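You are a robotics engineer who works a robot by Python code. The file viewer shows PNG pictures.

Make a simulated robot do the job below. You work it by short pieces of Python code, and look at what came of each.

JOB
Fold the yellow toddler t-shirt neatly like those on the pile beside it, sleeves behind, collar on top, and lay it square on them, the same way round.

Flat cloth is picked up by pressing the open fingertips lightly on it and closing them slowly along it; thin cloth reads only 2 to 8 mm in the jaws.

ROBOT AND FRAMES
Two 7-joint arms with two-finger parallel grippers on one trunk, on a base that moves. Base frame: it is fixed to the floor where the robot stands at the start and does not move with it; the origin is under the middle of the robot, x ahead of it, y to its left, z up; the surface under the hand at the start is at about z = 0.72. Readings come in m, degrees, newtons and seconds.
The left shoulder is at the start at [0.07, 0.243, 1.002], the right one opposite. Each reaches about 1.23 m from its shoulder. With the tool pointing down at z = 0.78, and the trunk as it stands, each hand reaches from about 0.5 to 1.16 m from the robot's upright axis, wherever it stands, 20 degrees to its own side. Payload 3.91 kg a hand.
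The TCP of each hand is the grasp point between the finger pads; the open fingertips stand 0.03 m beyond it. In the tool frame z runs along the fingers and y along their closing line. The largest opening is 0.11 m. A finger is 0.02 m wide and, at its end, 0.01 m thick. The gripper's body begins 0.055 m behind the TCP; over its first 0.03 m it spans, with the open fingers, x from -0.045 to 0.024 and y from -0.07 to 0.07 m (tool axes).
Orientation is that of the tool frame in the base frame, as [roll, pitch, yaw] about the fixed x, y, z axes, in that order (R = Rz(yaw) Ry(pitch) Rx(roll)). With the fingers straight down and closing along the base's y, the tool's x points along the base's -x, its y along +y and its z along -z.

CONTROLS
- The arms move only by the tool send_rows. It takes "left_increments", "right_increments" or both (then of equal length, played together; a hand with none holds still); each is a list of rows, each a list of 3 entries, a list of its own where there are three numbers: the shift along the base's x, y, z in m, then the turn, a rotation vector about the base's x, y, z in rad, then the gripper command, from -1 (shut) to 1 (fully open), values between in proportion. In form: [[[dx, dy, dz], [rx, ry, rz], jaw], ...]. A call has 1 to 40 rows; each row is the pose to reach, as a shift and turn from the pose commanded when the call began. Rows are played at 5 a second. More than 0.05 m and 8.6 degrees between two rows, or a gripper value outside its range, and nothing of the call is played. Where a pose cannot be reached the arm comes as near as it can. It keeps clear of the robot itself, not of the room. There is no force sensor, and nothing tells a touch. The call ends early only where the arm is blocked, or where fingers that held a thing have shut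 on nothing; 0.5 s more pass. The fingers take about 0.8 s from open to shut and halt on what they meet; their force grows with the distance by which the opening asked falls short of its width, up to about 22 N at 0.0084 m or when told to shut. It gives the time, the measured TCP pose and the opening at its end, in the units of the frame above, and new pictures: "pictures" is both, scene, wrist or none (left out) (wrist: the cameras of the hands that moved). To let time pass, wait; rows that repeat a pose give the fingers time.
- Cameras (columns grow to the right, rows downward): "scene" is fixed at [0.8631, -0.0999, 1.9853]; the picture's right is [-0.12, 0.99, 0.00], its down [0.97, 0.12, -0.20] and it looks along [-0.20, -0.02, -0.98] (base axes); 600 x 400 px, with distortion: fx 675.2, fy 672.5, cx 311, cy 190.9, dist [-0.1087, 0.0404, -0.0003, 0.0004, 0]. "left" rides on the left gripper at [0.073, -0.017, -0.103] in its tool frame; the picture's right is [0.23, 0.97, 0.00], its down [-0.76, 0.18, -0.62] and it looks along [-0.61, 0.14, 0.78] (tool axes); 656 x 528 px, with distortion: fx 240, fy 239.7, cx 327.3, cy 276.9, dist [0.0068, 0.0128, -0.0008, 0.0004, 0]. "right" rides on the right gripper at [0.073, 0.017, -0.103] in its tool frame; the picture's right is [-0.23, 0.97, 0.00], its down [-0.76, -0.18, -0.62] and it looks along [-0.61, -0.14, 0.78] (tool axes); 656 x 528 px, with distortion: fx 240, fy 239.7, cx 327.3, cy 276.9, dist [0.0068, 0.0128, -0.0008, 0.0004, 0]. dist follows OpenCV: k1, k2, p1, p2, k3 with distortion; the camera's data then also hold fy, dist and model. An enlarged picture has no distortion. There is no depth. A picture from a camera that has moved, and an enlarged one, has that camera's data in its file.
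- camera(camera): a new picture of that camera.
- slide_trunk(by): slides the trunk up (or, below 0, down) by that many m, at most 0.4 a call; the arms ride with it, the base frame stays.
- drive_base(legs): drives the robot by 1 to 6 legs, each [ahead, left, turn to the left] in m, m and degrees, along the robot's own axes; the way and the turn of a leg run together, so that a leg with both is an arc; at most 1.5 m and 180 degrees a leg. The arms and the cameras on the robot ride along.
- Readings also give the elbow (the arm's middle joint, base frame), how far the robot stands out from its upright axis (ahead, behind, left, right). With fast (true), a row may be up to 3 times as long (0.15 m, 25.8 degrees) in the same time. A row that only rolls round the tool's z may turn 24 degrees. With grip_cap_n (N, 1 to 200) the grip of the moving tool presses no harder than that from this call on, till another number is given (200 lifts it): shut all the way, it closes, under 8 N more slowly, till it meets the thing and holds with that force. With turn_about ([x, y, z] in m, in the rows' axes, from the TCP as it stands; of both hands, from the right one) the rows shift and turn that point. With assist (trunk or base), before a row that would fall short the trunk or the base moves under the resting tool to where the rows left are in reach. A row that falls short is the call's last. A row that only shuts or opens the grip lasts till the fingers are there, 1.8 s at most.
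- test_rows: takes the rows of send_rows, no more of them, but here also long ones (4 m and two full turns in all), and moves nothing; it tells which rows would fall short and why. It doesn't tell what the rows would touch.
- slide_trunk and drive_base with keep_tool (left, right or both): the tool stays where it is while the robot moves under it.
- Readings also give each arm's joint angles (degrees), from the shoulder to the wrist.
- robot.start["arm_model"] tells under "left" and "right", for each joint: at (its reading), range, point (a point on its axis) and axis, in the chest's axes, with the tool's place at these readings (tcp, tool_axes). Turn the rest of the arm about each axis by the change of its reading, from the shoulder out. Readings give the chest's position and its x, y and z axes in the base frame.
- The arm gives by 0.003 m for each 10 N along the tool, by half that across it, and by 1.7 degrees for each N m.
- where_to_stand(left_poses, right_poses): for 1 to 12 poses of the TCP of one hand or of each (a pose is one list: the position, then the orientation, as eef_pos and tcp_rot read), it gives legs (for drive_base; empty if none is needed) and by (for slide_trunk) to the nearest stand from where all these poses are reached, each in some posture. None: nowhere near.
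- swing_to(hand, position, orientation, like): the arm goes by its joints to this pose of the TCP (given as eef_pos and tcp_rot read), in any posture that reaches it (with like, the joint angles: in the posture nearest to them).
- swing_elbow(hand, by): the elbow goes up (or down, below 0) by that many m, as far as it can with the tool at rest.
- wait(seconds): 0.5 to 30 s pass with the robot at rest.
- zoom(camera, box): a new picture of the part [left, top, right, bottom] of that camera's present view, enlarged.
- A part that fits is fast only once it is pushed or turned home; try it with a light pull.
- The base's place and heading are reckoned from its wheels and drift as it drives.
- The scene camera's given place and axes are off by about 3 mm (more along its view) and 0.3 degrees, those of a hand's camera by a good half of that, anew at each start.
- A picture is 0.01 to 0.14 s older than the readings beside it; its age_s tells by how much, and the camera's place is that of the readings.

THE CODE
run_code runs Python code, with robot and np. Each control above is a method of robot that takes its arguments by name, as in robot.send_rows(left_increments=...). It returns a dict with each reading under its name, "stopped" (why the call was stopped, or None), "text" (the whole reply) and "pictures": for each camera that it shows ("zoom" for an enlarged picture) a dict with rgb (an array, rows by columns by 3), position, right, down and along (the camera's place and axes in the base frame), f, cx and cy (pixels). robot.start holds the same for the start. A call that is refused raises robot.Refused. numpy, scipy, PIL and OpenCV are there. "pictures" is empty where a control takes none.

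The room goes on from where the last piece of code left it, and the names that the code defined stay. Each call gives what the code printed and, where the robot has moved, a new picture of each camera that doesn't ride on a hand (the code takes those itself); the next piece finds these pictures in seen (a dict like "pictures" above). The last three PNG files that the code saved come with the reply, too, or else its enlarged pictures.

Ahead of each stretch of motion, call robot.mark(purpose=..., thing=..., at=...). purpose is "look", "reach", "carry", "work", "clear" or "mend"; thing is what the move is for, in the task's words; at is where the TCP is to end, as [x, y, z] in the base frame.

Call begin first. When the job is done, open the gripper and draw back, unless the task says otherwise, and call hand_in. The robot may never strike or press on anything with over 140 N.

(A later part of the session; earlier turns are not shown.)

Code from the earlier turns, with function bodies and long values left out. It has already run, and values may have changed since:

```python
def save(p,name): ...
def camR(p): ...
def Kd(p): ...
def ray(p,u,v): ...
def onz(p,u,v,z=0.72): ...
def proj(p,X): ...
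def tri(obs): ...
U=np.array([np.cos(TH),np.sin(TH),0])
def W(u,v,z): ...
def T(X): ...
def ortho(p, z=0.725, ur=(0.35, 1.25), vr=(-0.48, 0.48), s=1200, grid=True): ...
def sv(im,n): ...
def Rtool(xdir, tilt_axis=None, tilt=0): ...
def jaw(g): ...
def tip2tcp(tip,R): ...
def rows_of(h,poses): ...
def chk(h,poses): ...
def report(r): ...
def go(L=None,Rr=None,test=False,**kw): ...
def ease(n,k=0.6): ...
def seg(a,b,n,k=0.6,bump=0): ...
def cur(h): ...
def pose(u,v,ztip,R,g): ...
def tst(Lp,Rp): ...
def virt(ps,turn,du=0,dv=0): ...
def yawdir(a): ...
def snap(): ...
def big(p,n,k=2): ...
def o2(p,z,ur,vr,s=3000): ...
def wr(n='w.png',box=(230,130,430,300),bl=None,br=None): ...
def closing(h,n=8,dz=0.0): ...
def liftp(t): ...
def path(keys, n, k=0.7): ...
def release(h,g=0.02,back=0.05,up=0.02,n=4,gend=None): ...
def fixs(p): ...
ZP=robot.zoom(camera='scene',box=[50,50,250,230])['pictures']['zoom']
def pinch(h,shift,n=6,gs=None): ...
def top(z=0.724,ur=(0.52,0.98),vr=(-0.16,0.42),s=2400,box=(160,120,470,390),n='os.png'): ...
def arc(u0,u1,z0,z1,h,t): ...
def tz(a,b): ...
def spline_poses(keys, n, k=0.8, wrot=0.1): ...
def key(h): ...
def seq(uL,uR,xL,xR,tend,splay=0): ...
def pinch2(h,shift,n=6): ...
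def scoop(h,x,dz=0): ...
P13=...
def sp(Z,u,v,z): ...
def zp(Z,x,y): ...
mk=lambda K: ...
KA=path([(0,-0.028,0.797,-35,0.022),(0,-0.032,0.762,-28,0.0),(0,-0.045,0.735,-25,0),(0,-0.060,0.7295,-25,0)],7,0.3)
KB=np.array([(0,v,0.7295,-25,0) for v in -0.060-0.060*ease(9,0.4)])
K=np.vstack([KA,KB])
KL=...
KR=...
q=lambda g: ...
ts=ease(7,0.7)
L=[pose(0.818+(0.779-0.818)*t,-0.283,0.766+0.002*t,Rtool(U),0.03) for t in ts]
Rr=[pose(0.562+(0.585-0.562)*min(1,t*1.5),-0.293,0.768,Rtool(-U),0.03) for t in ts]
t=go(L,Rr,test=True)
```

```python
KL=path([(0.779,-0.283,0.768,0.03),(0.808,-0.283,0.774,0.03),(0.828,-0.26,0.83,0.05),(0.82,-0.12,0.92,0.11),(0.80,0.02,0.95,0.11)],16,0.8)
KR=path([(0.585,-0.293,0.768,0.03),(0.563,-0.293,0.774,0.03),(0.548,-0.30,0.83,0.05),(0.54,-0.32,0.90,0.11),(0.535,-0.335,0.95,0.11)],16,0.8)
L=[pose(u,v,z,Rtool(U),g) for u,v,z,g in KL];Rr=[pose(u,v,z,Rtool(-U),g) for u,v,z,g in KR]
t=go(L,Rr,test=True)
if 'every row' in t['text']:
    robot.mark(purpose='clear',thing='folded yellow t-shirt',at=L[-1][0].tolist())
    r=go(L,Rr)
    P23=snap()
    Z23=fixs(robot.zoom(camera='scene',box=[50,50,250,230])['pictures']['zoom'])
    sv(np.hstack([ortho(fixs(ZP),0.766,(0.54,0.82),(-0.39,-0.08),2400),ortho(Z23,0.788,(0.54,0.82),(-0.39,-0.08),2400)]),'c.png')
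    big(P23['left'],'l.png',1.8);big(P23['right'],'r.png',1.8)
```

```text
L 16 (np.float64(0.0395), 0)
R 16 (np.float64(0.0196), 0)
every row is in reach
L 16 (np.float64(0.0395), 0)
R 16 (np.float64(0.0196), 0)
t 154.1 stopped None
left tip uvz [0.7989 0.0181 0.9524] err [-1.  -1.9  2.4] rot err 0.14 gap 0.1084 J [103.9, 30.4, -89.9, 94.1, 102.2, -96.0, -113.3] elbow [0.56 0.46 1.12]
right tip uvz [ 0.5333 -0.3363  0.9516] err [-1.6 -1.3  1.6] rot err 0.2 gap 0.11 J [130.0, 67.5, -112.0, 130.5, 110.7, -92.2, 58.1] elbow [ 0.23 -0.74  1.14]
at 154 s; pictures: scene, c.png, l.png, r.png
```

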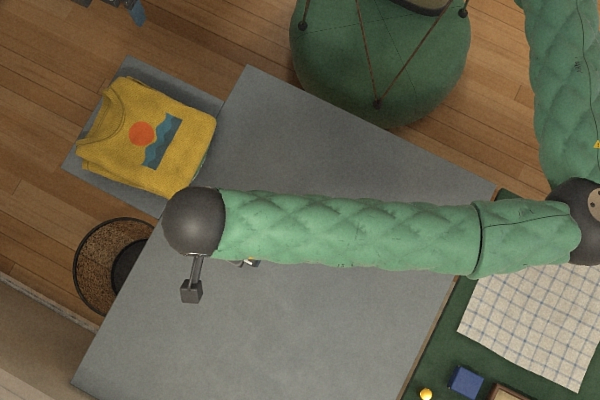

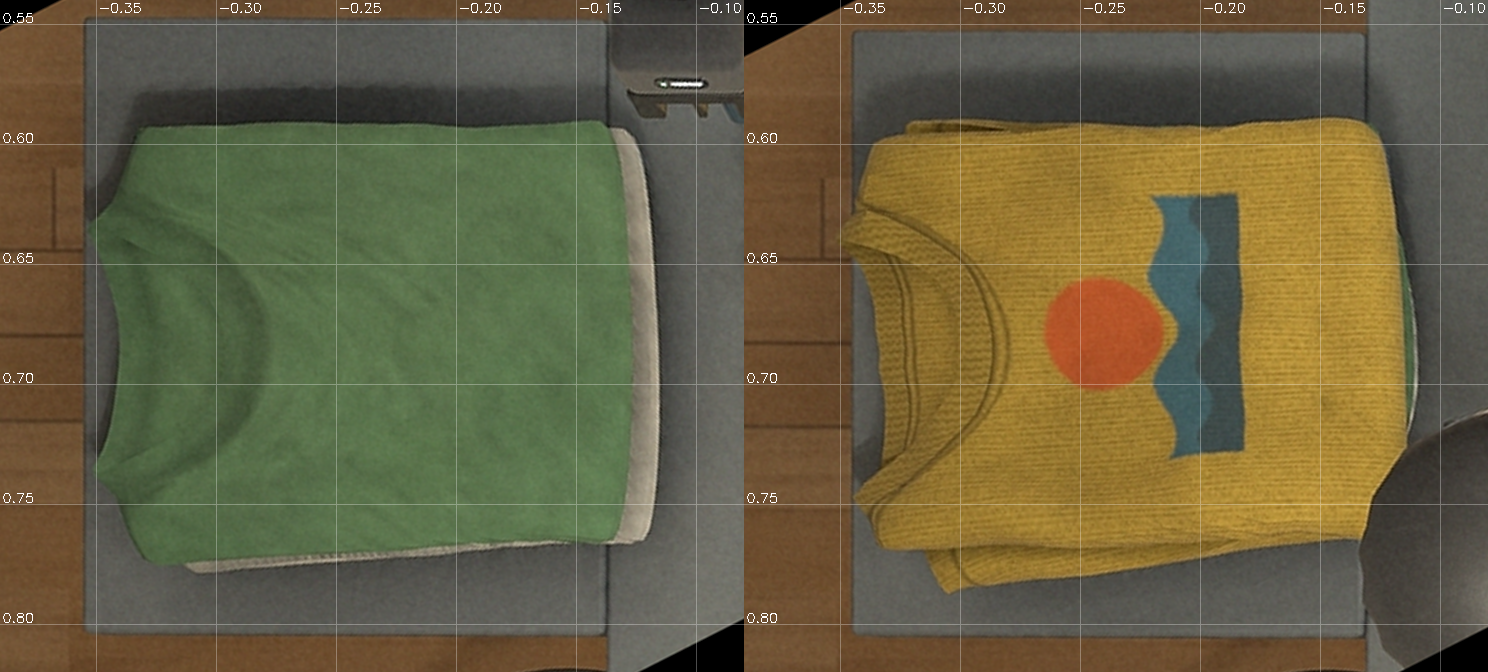

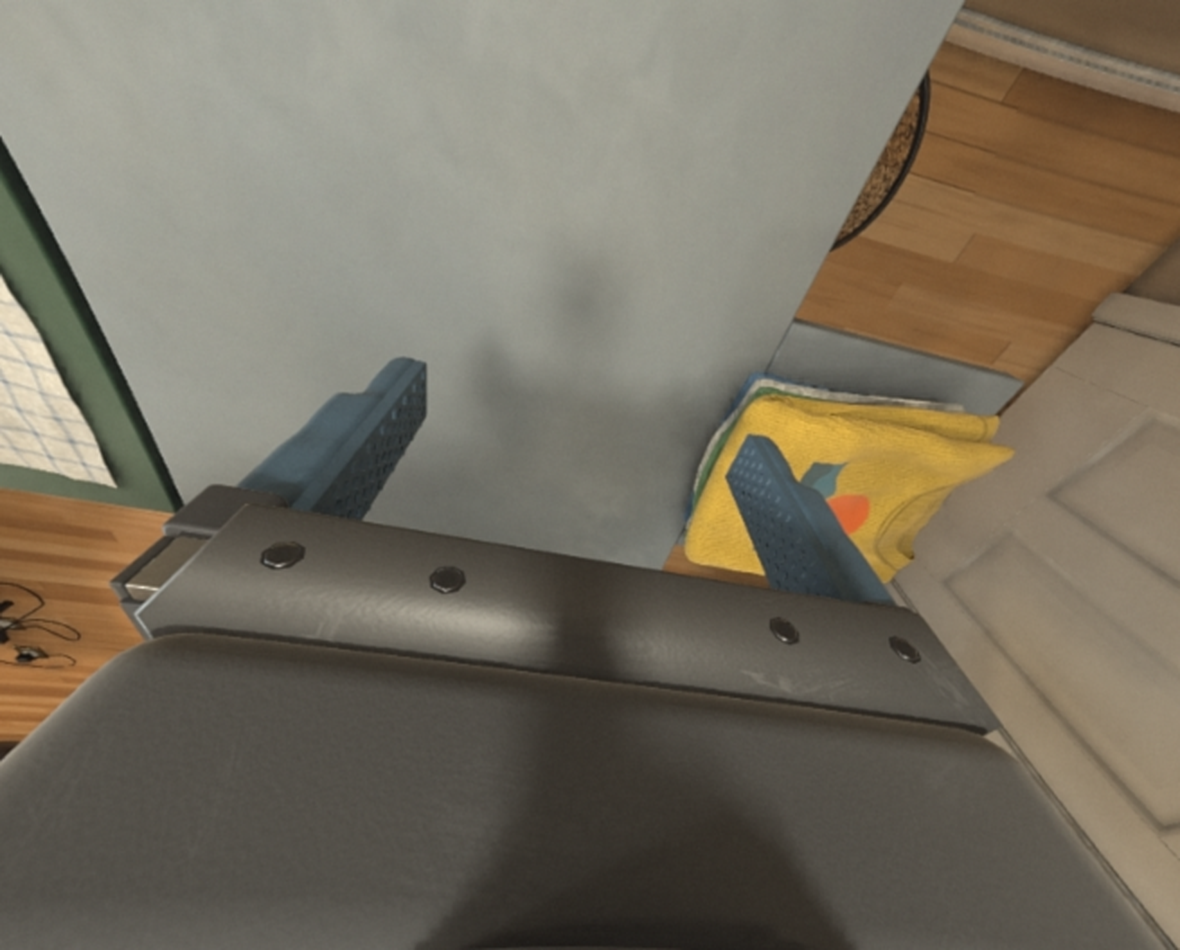

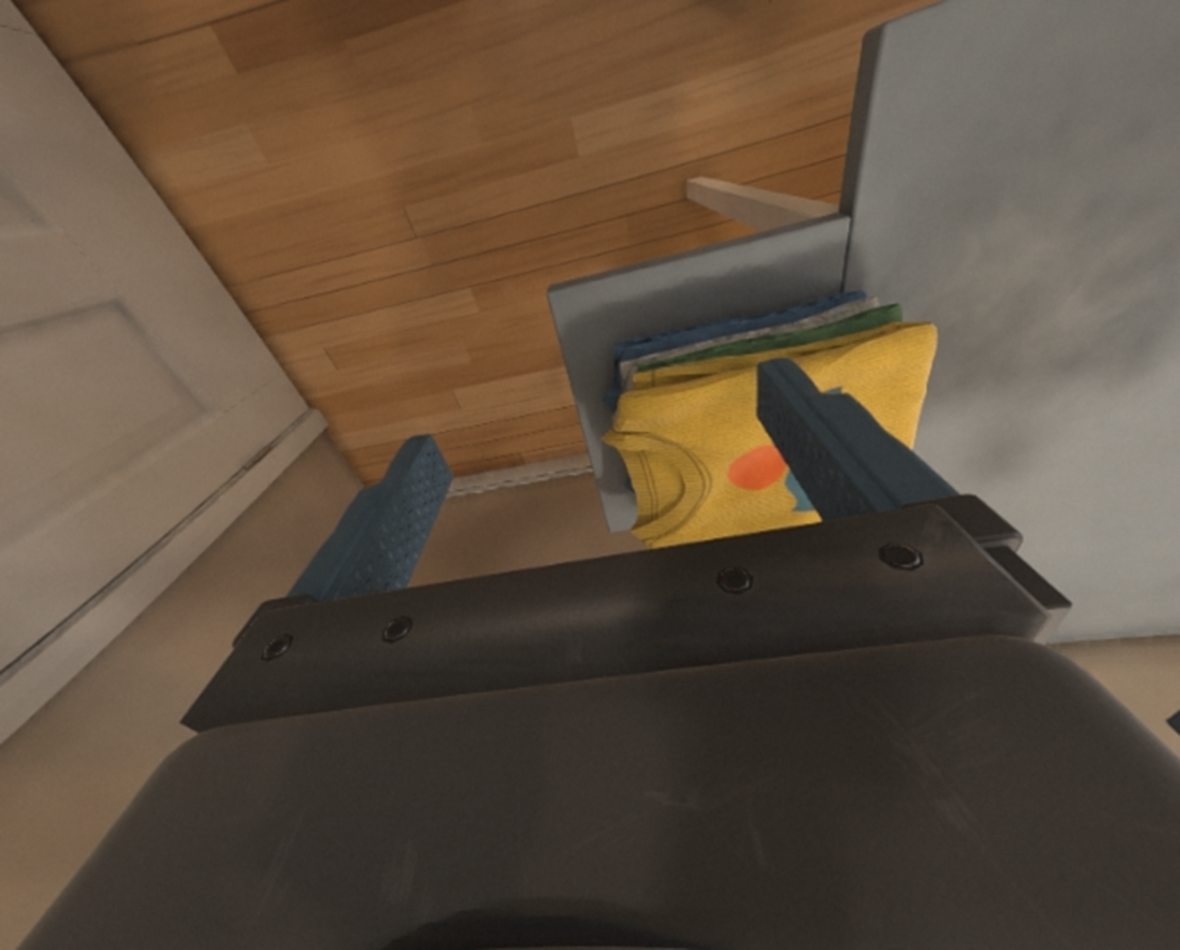

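```python
ZRf=robot.zoom(camera='right',box=[320,145,530,315])['pictures']['zoom'];big(ZRf,'zr.png',2)
ZLf=robot.zoom(camera='left',box=[370,185,575,335])['pictures']['zoom'];big(ZLf,'zl.png',2)
ur=(0.56,0.68);vr=(-0.38,-0.09)
sv(np.vstack([np.hstack([ortho(P13['right'],z,ur,vr,2400),ortho(ZRf,z,ur,vr,2400)]) for z in (0.726,0.745,0.763)]),'c.png')
```

```text
at 154 s; pictures: zr.png, zl.png, c.png
```

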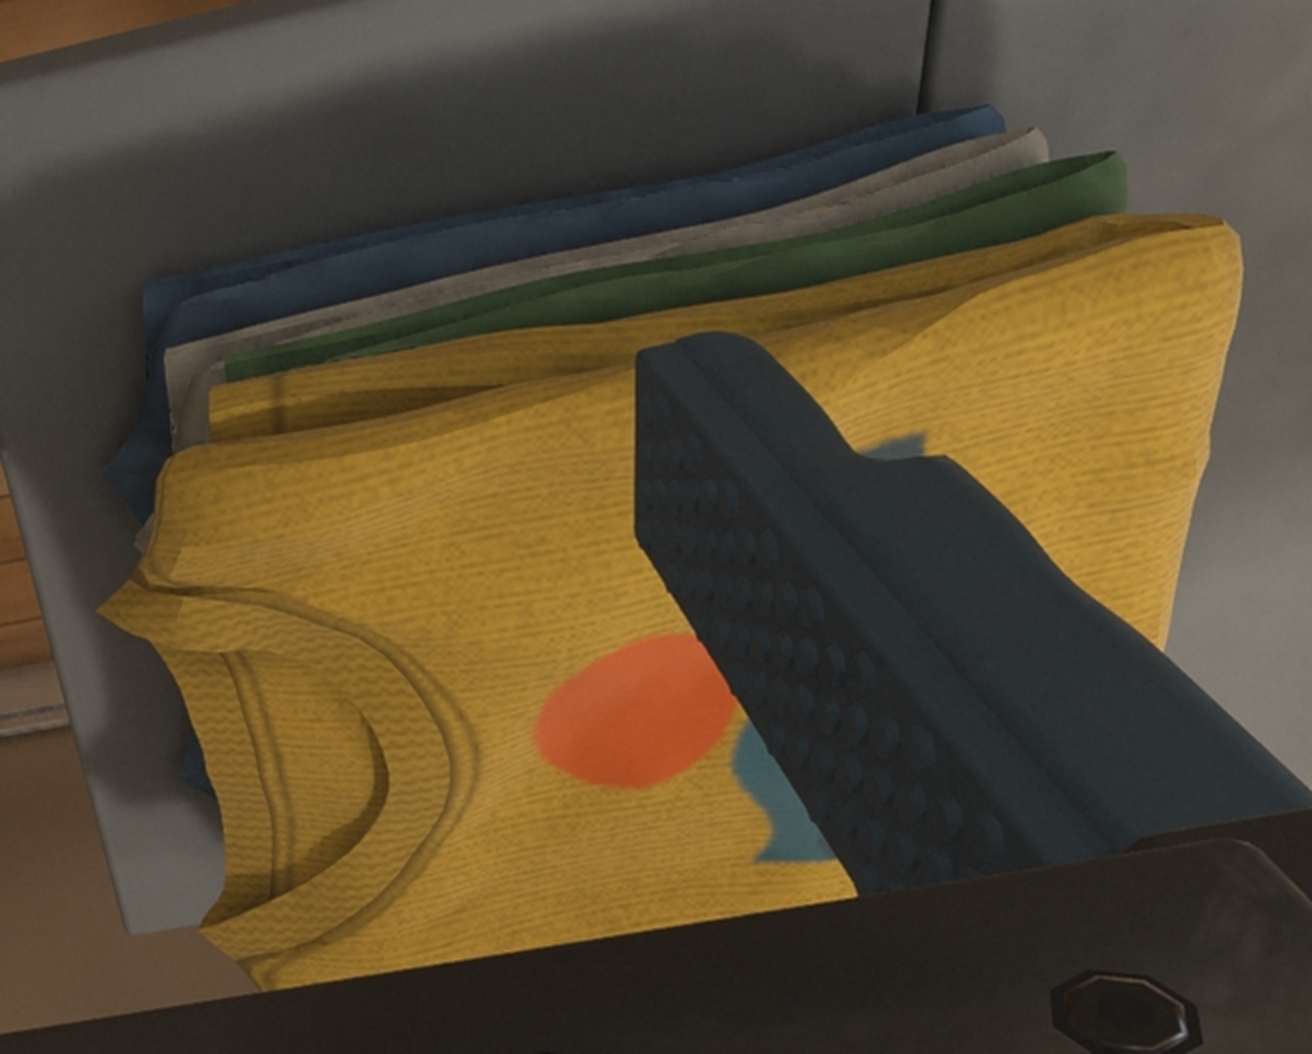

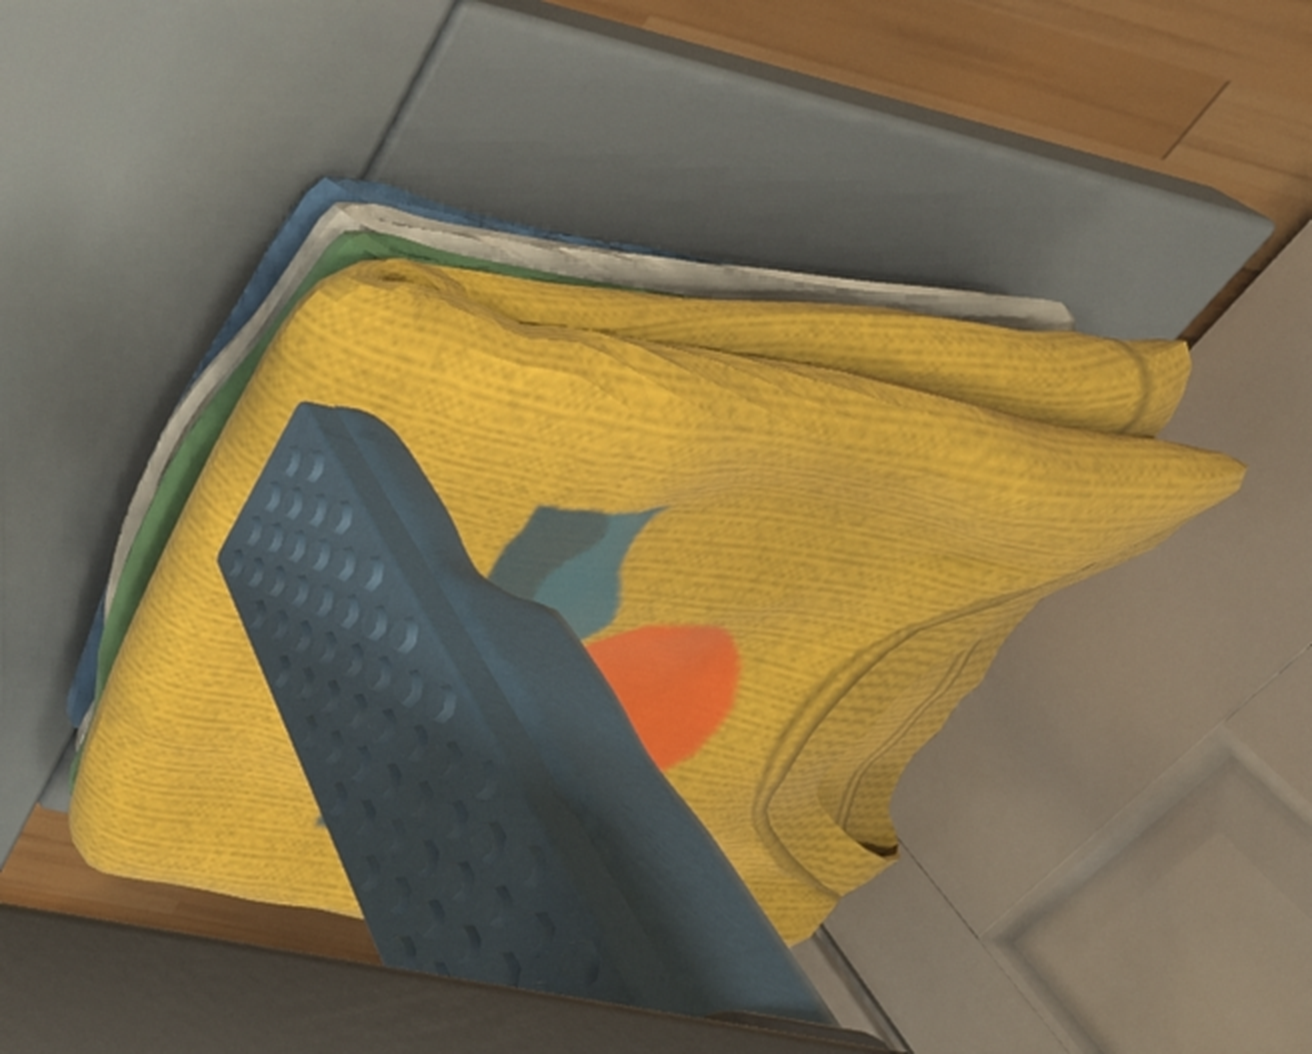

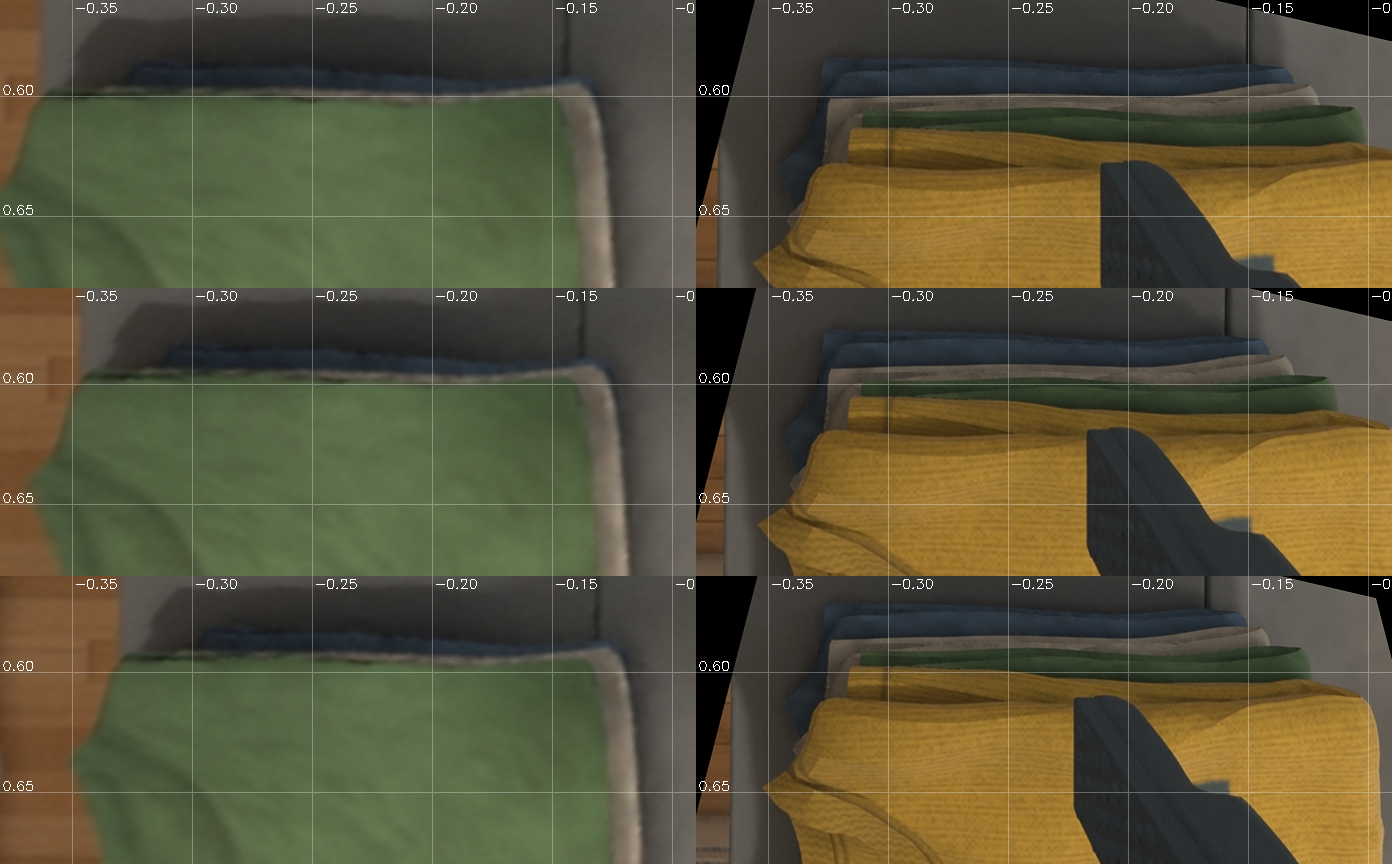

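Request:
hand_in()

```text
Handed in.
```

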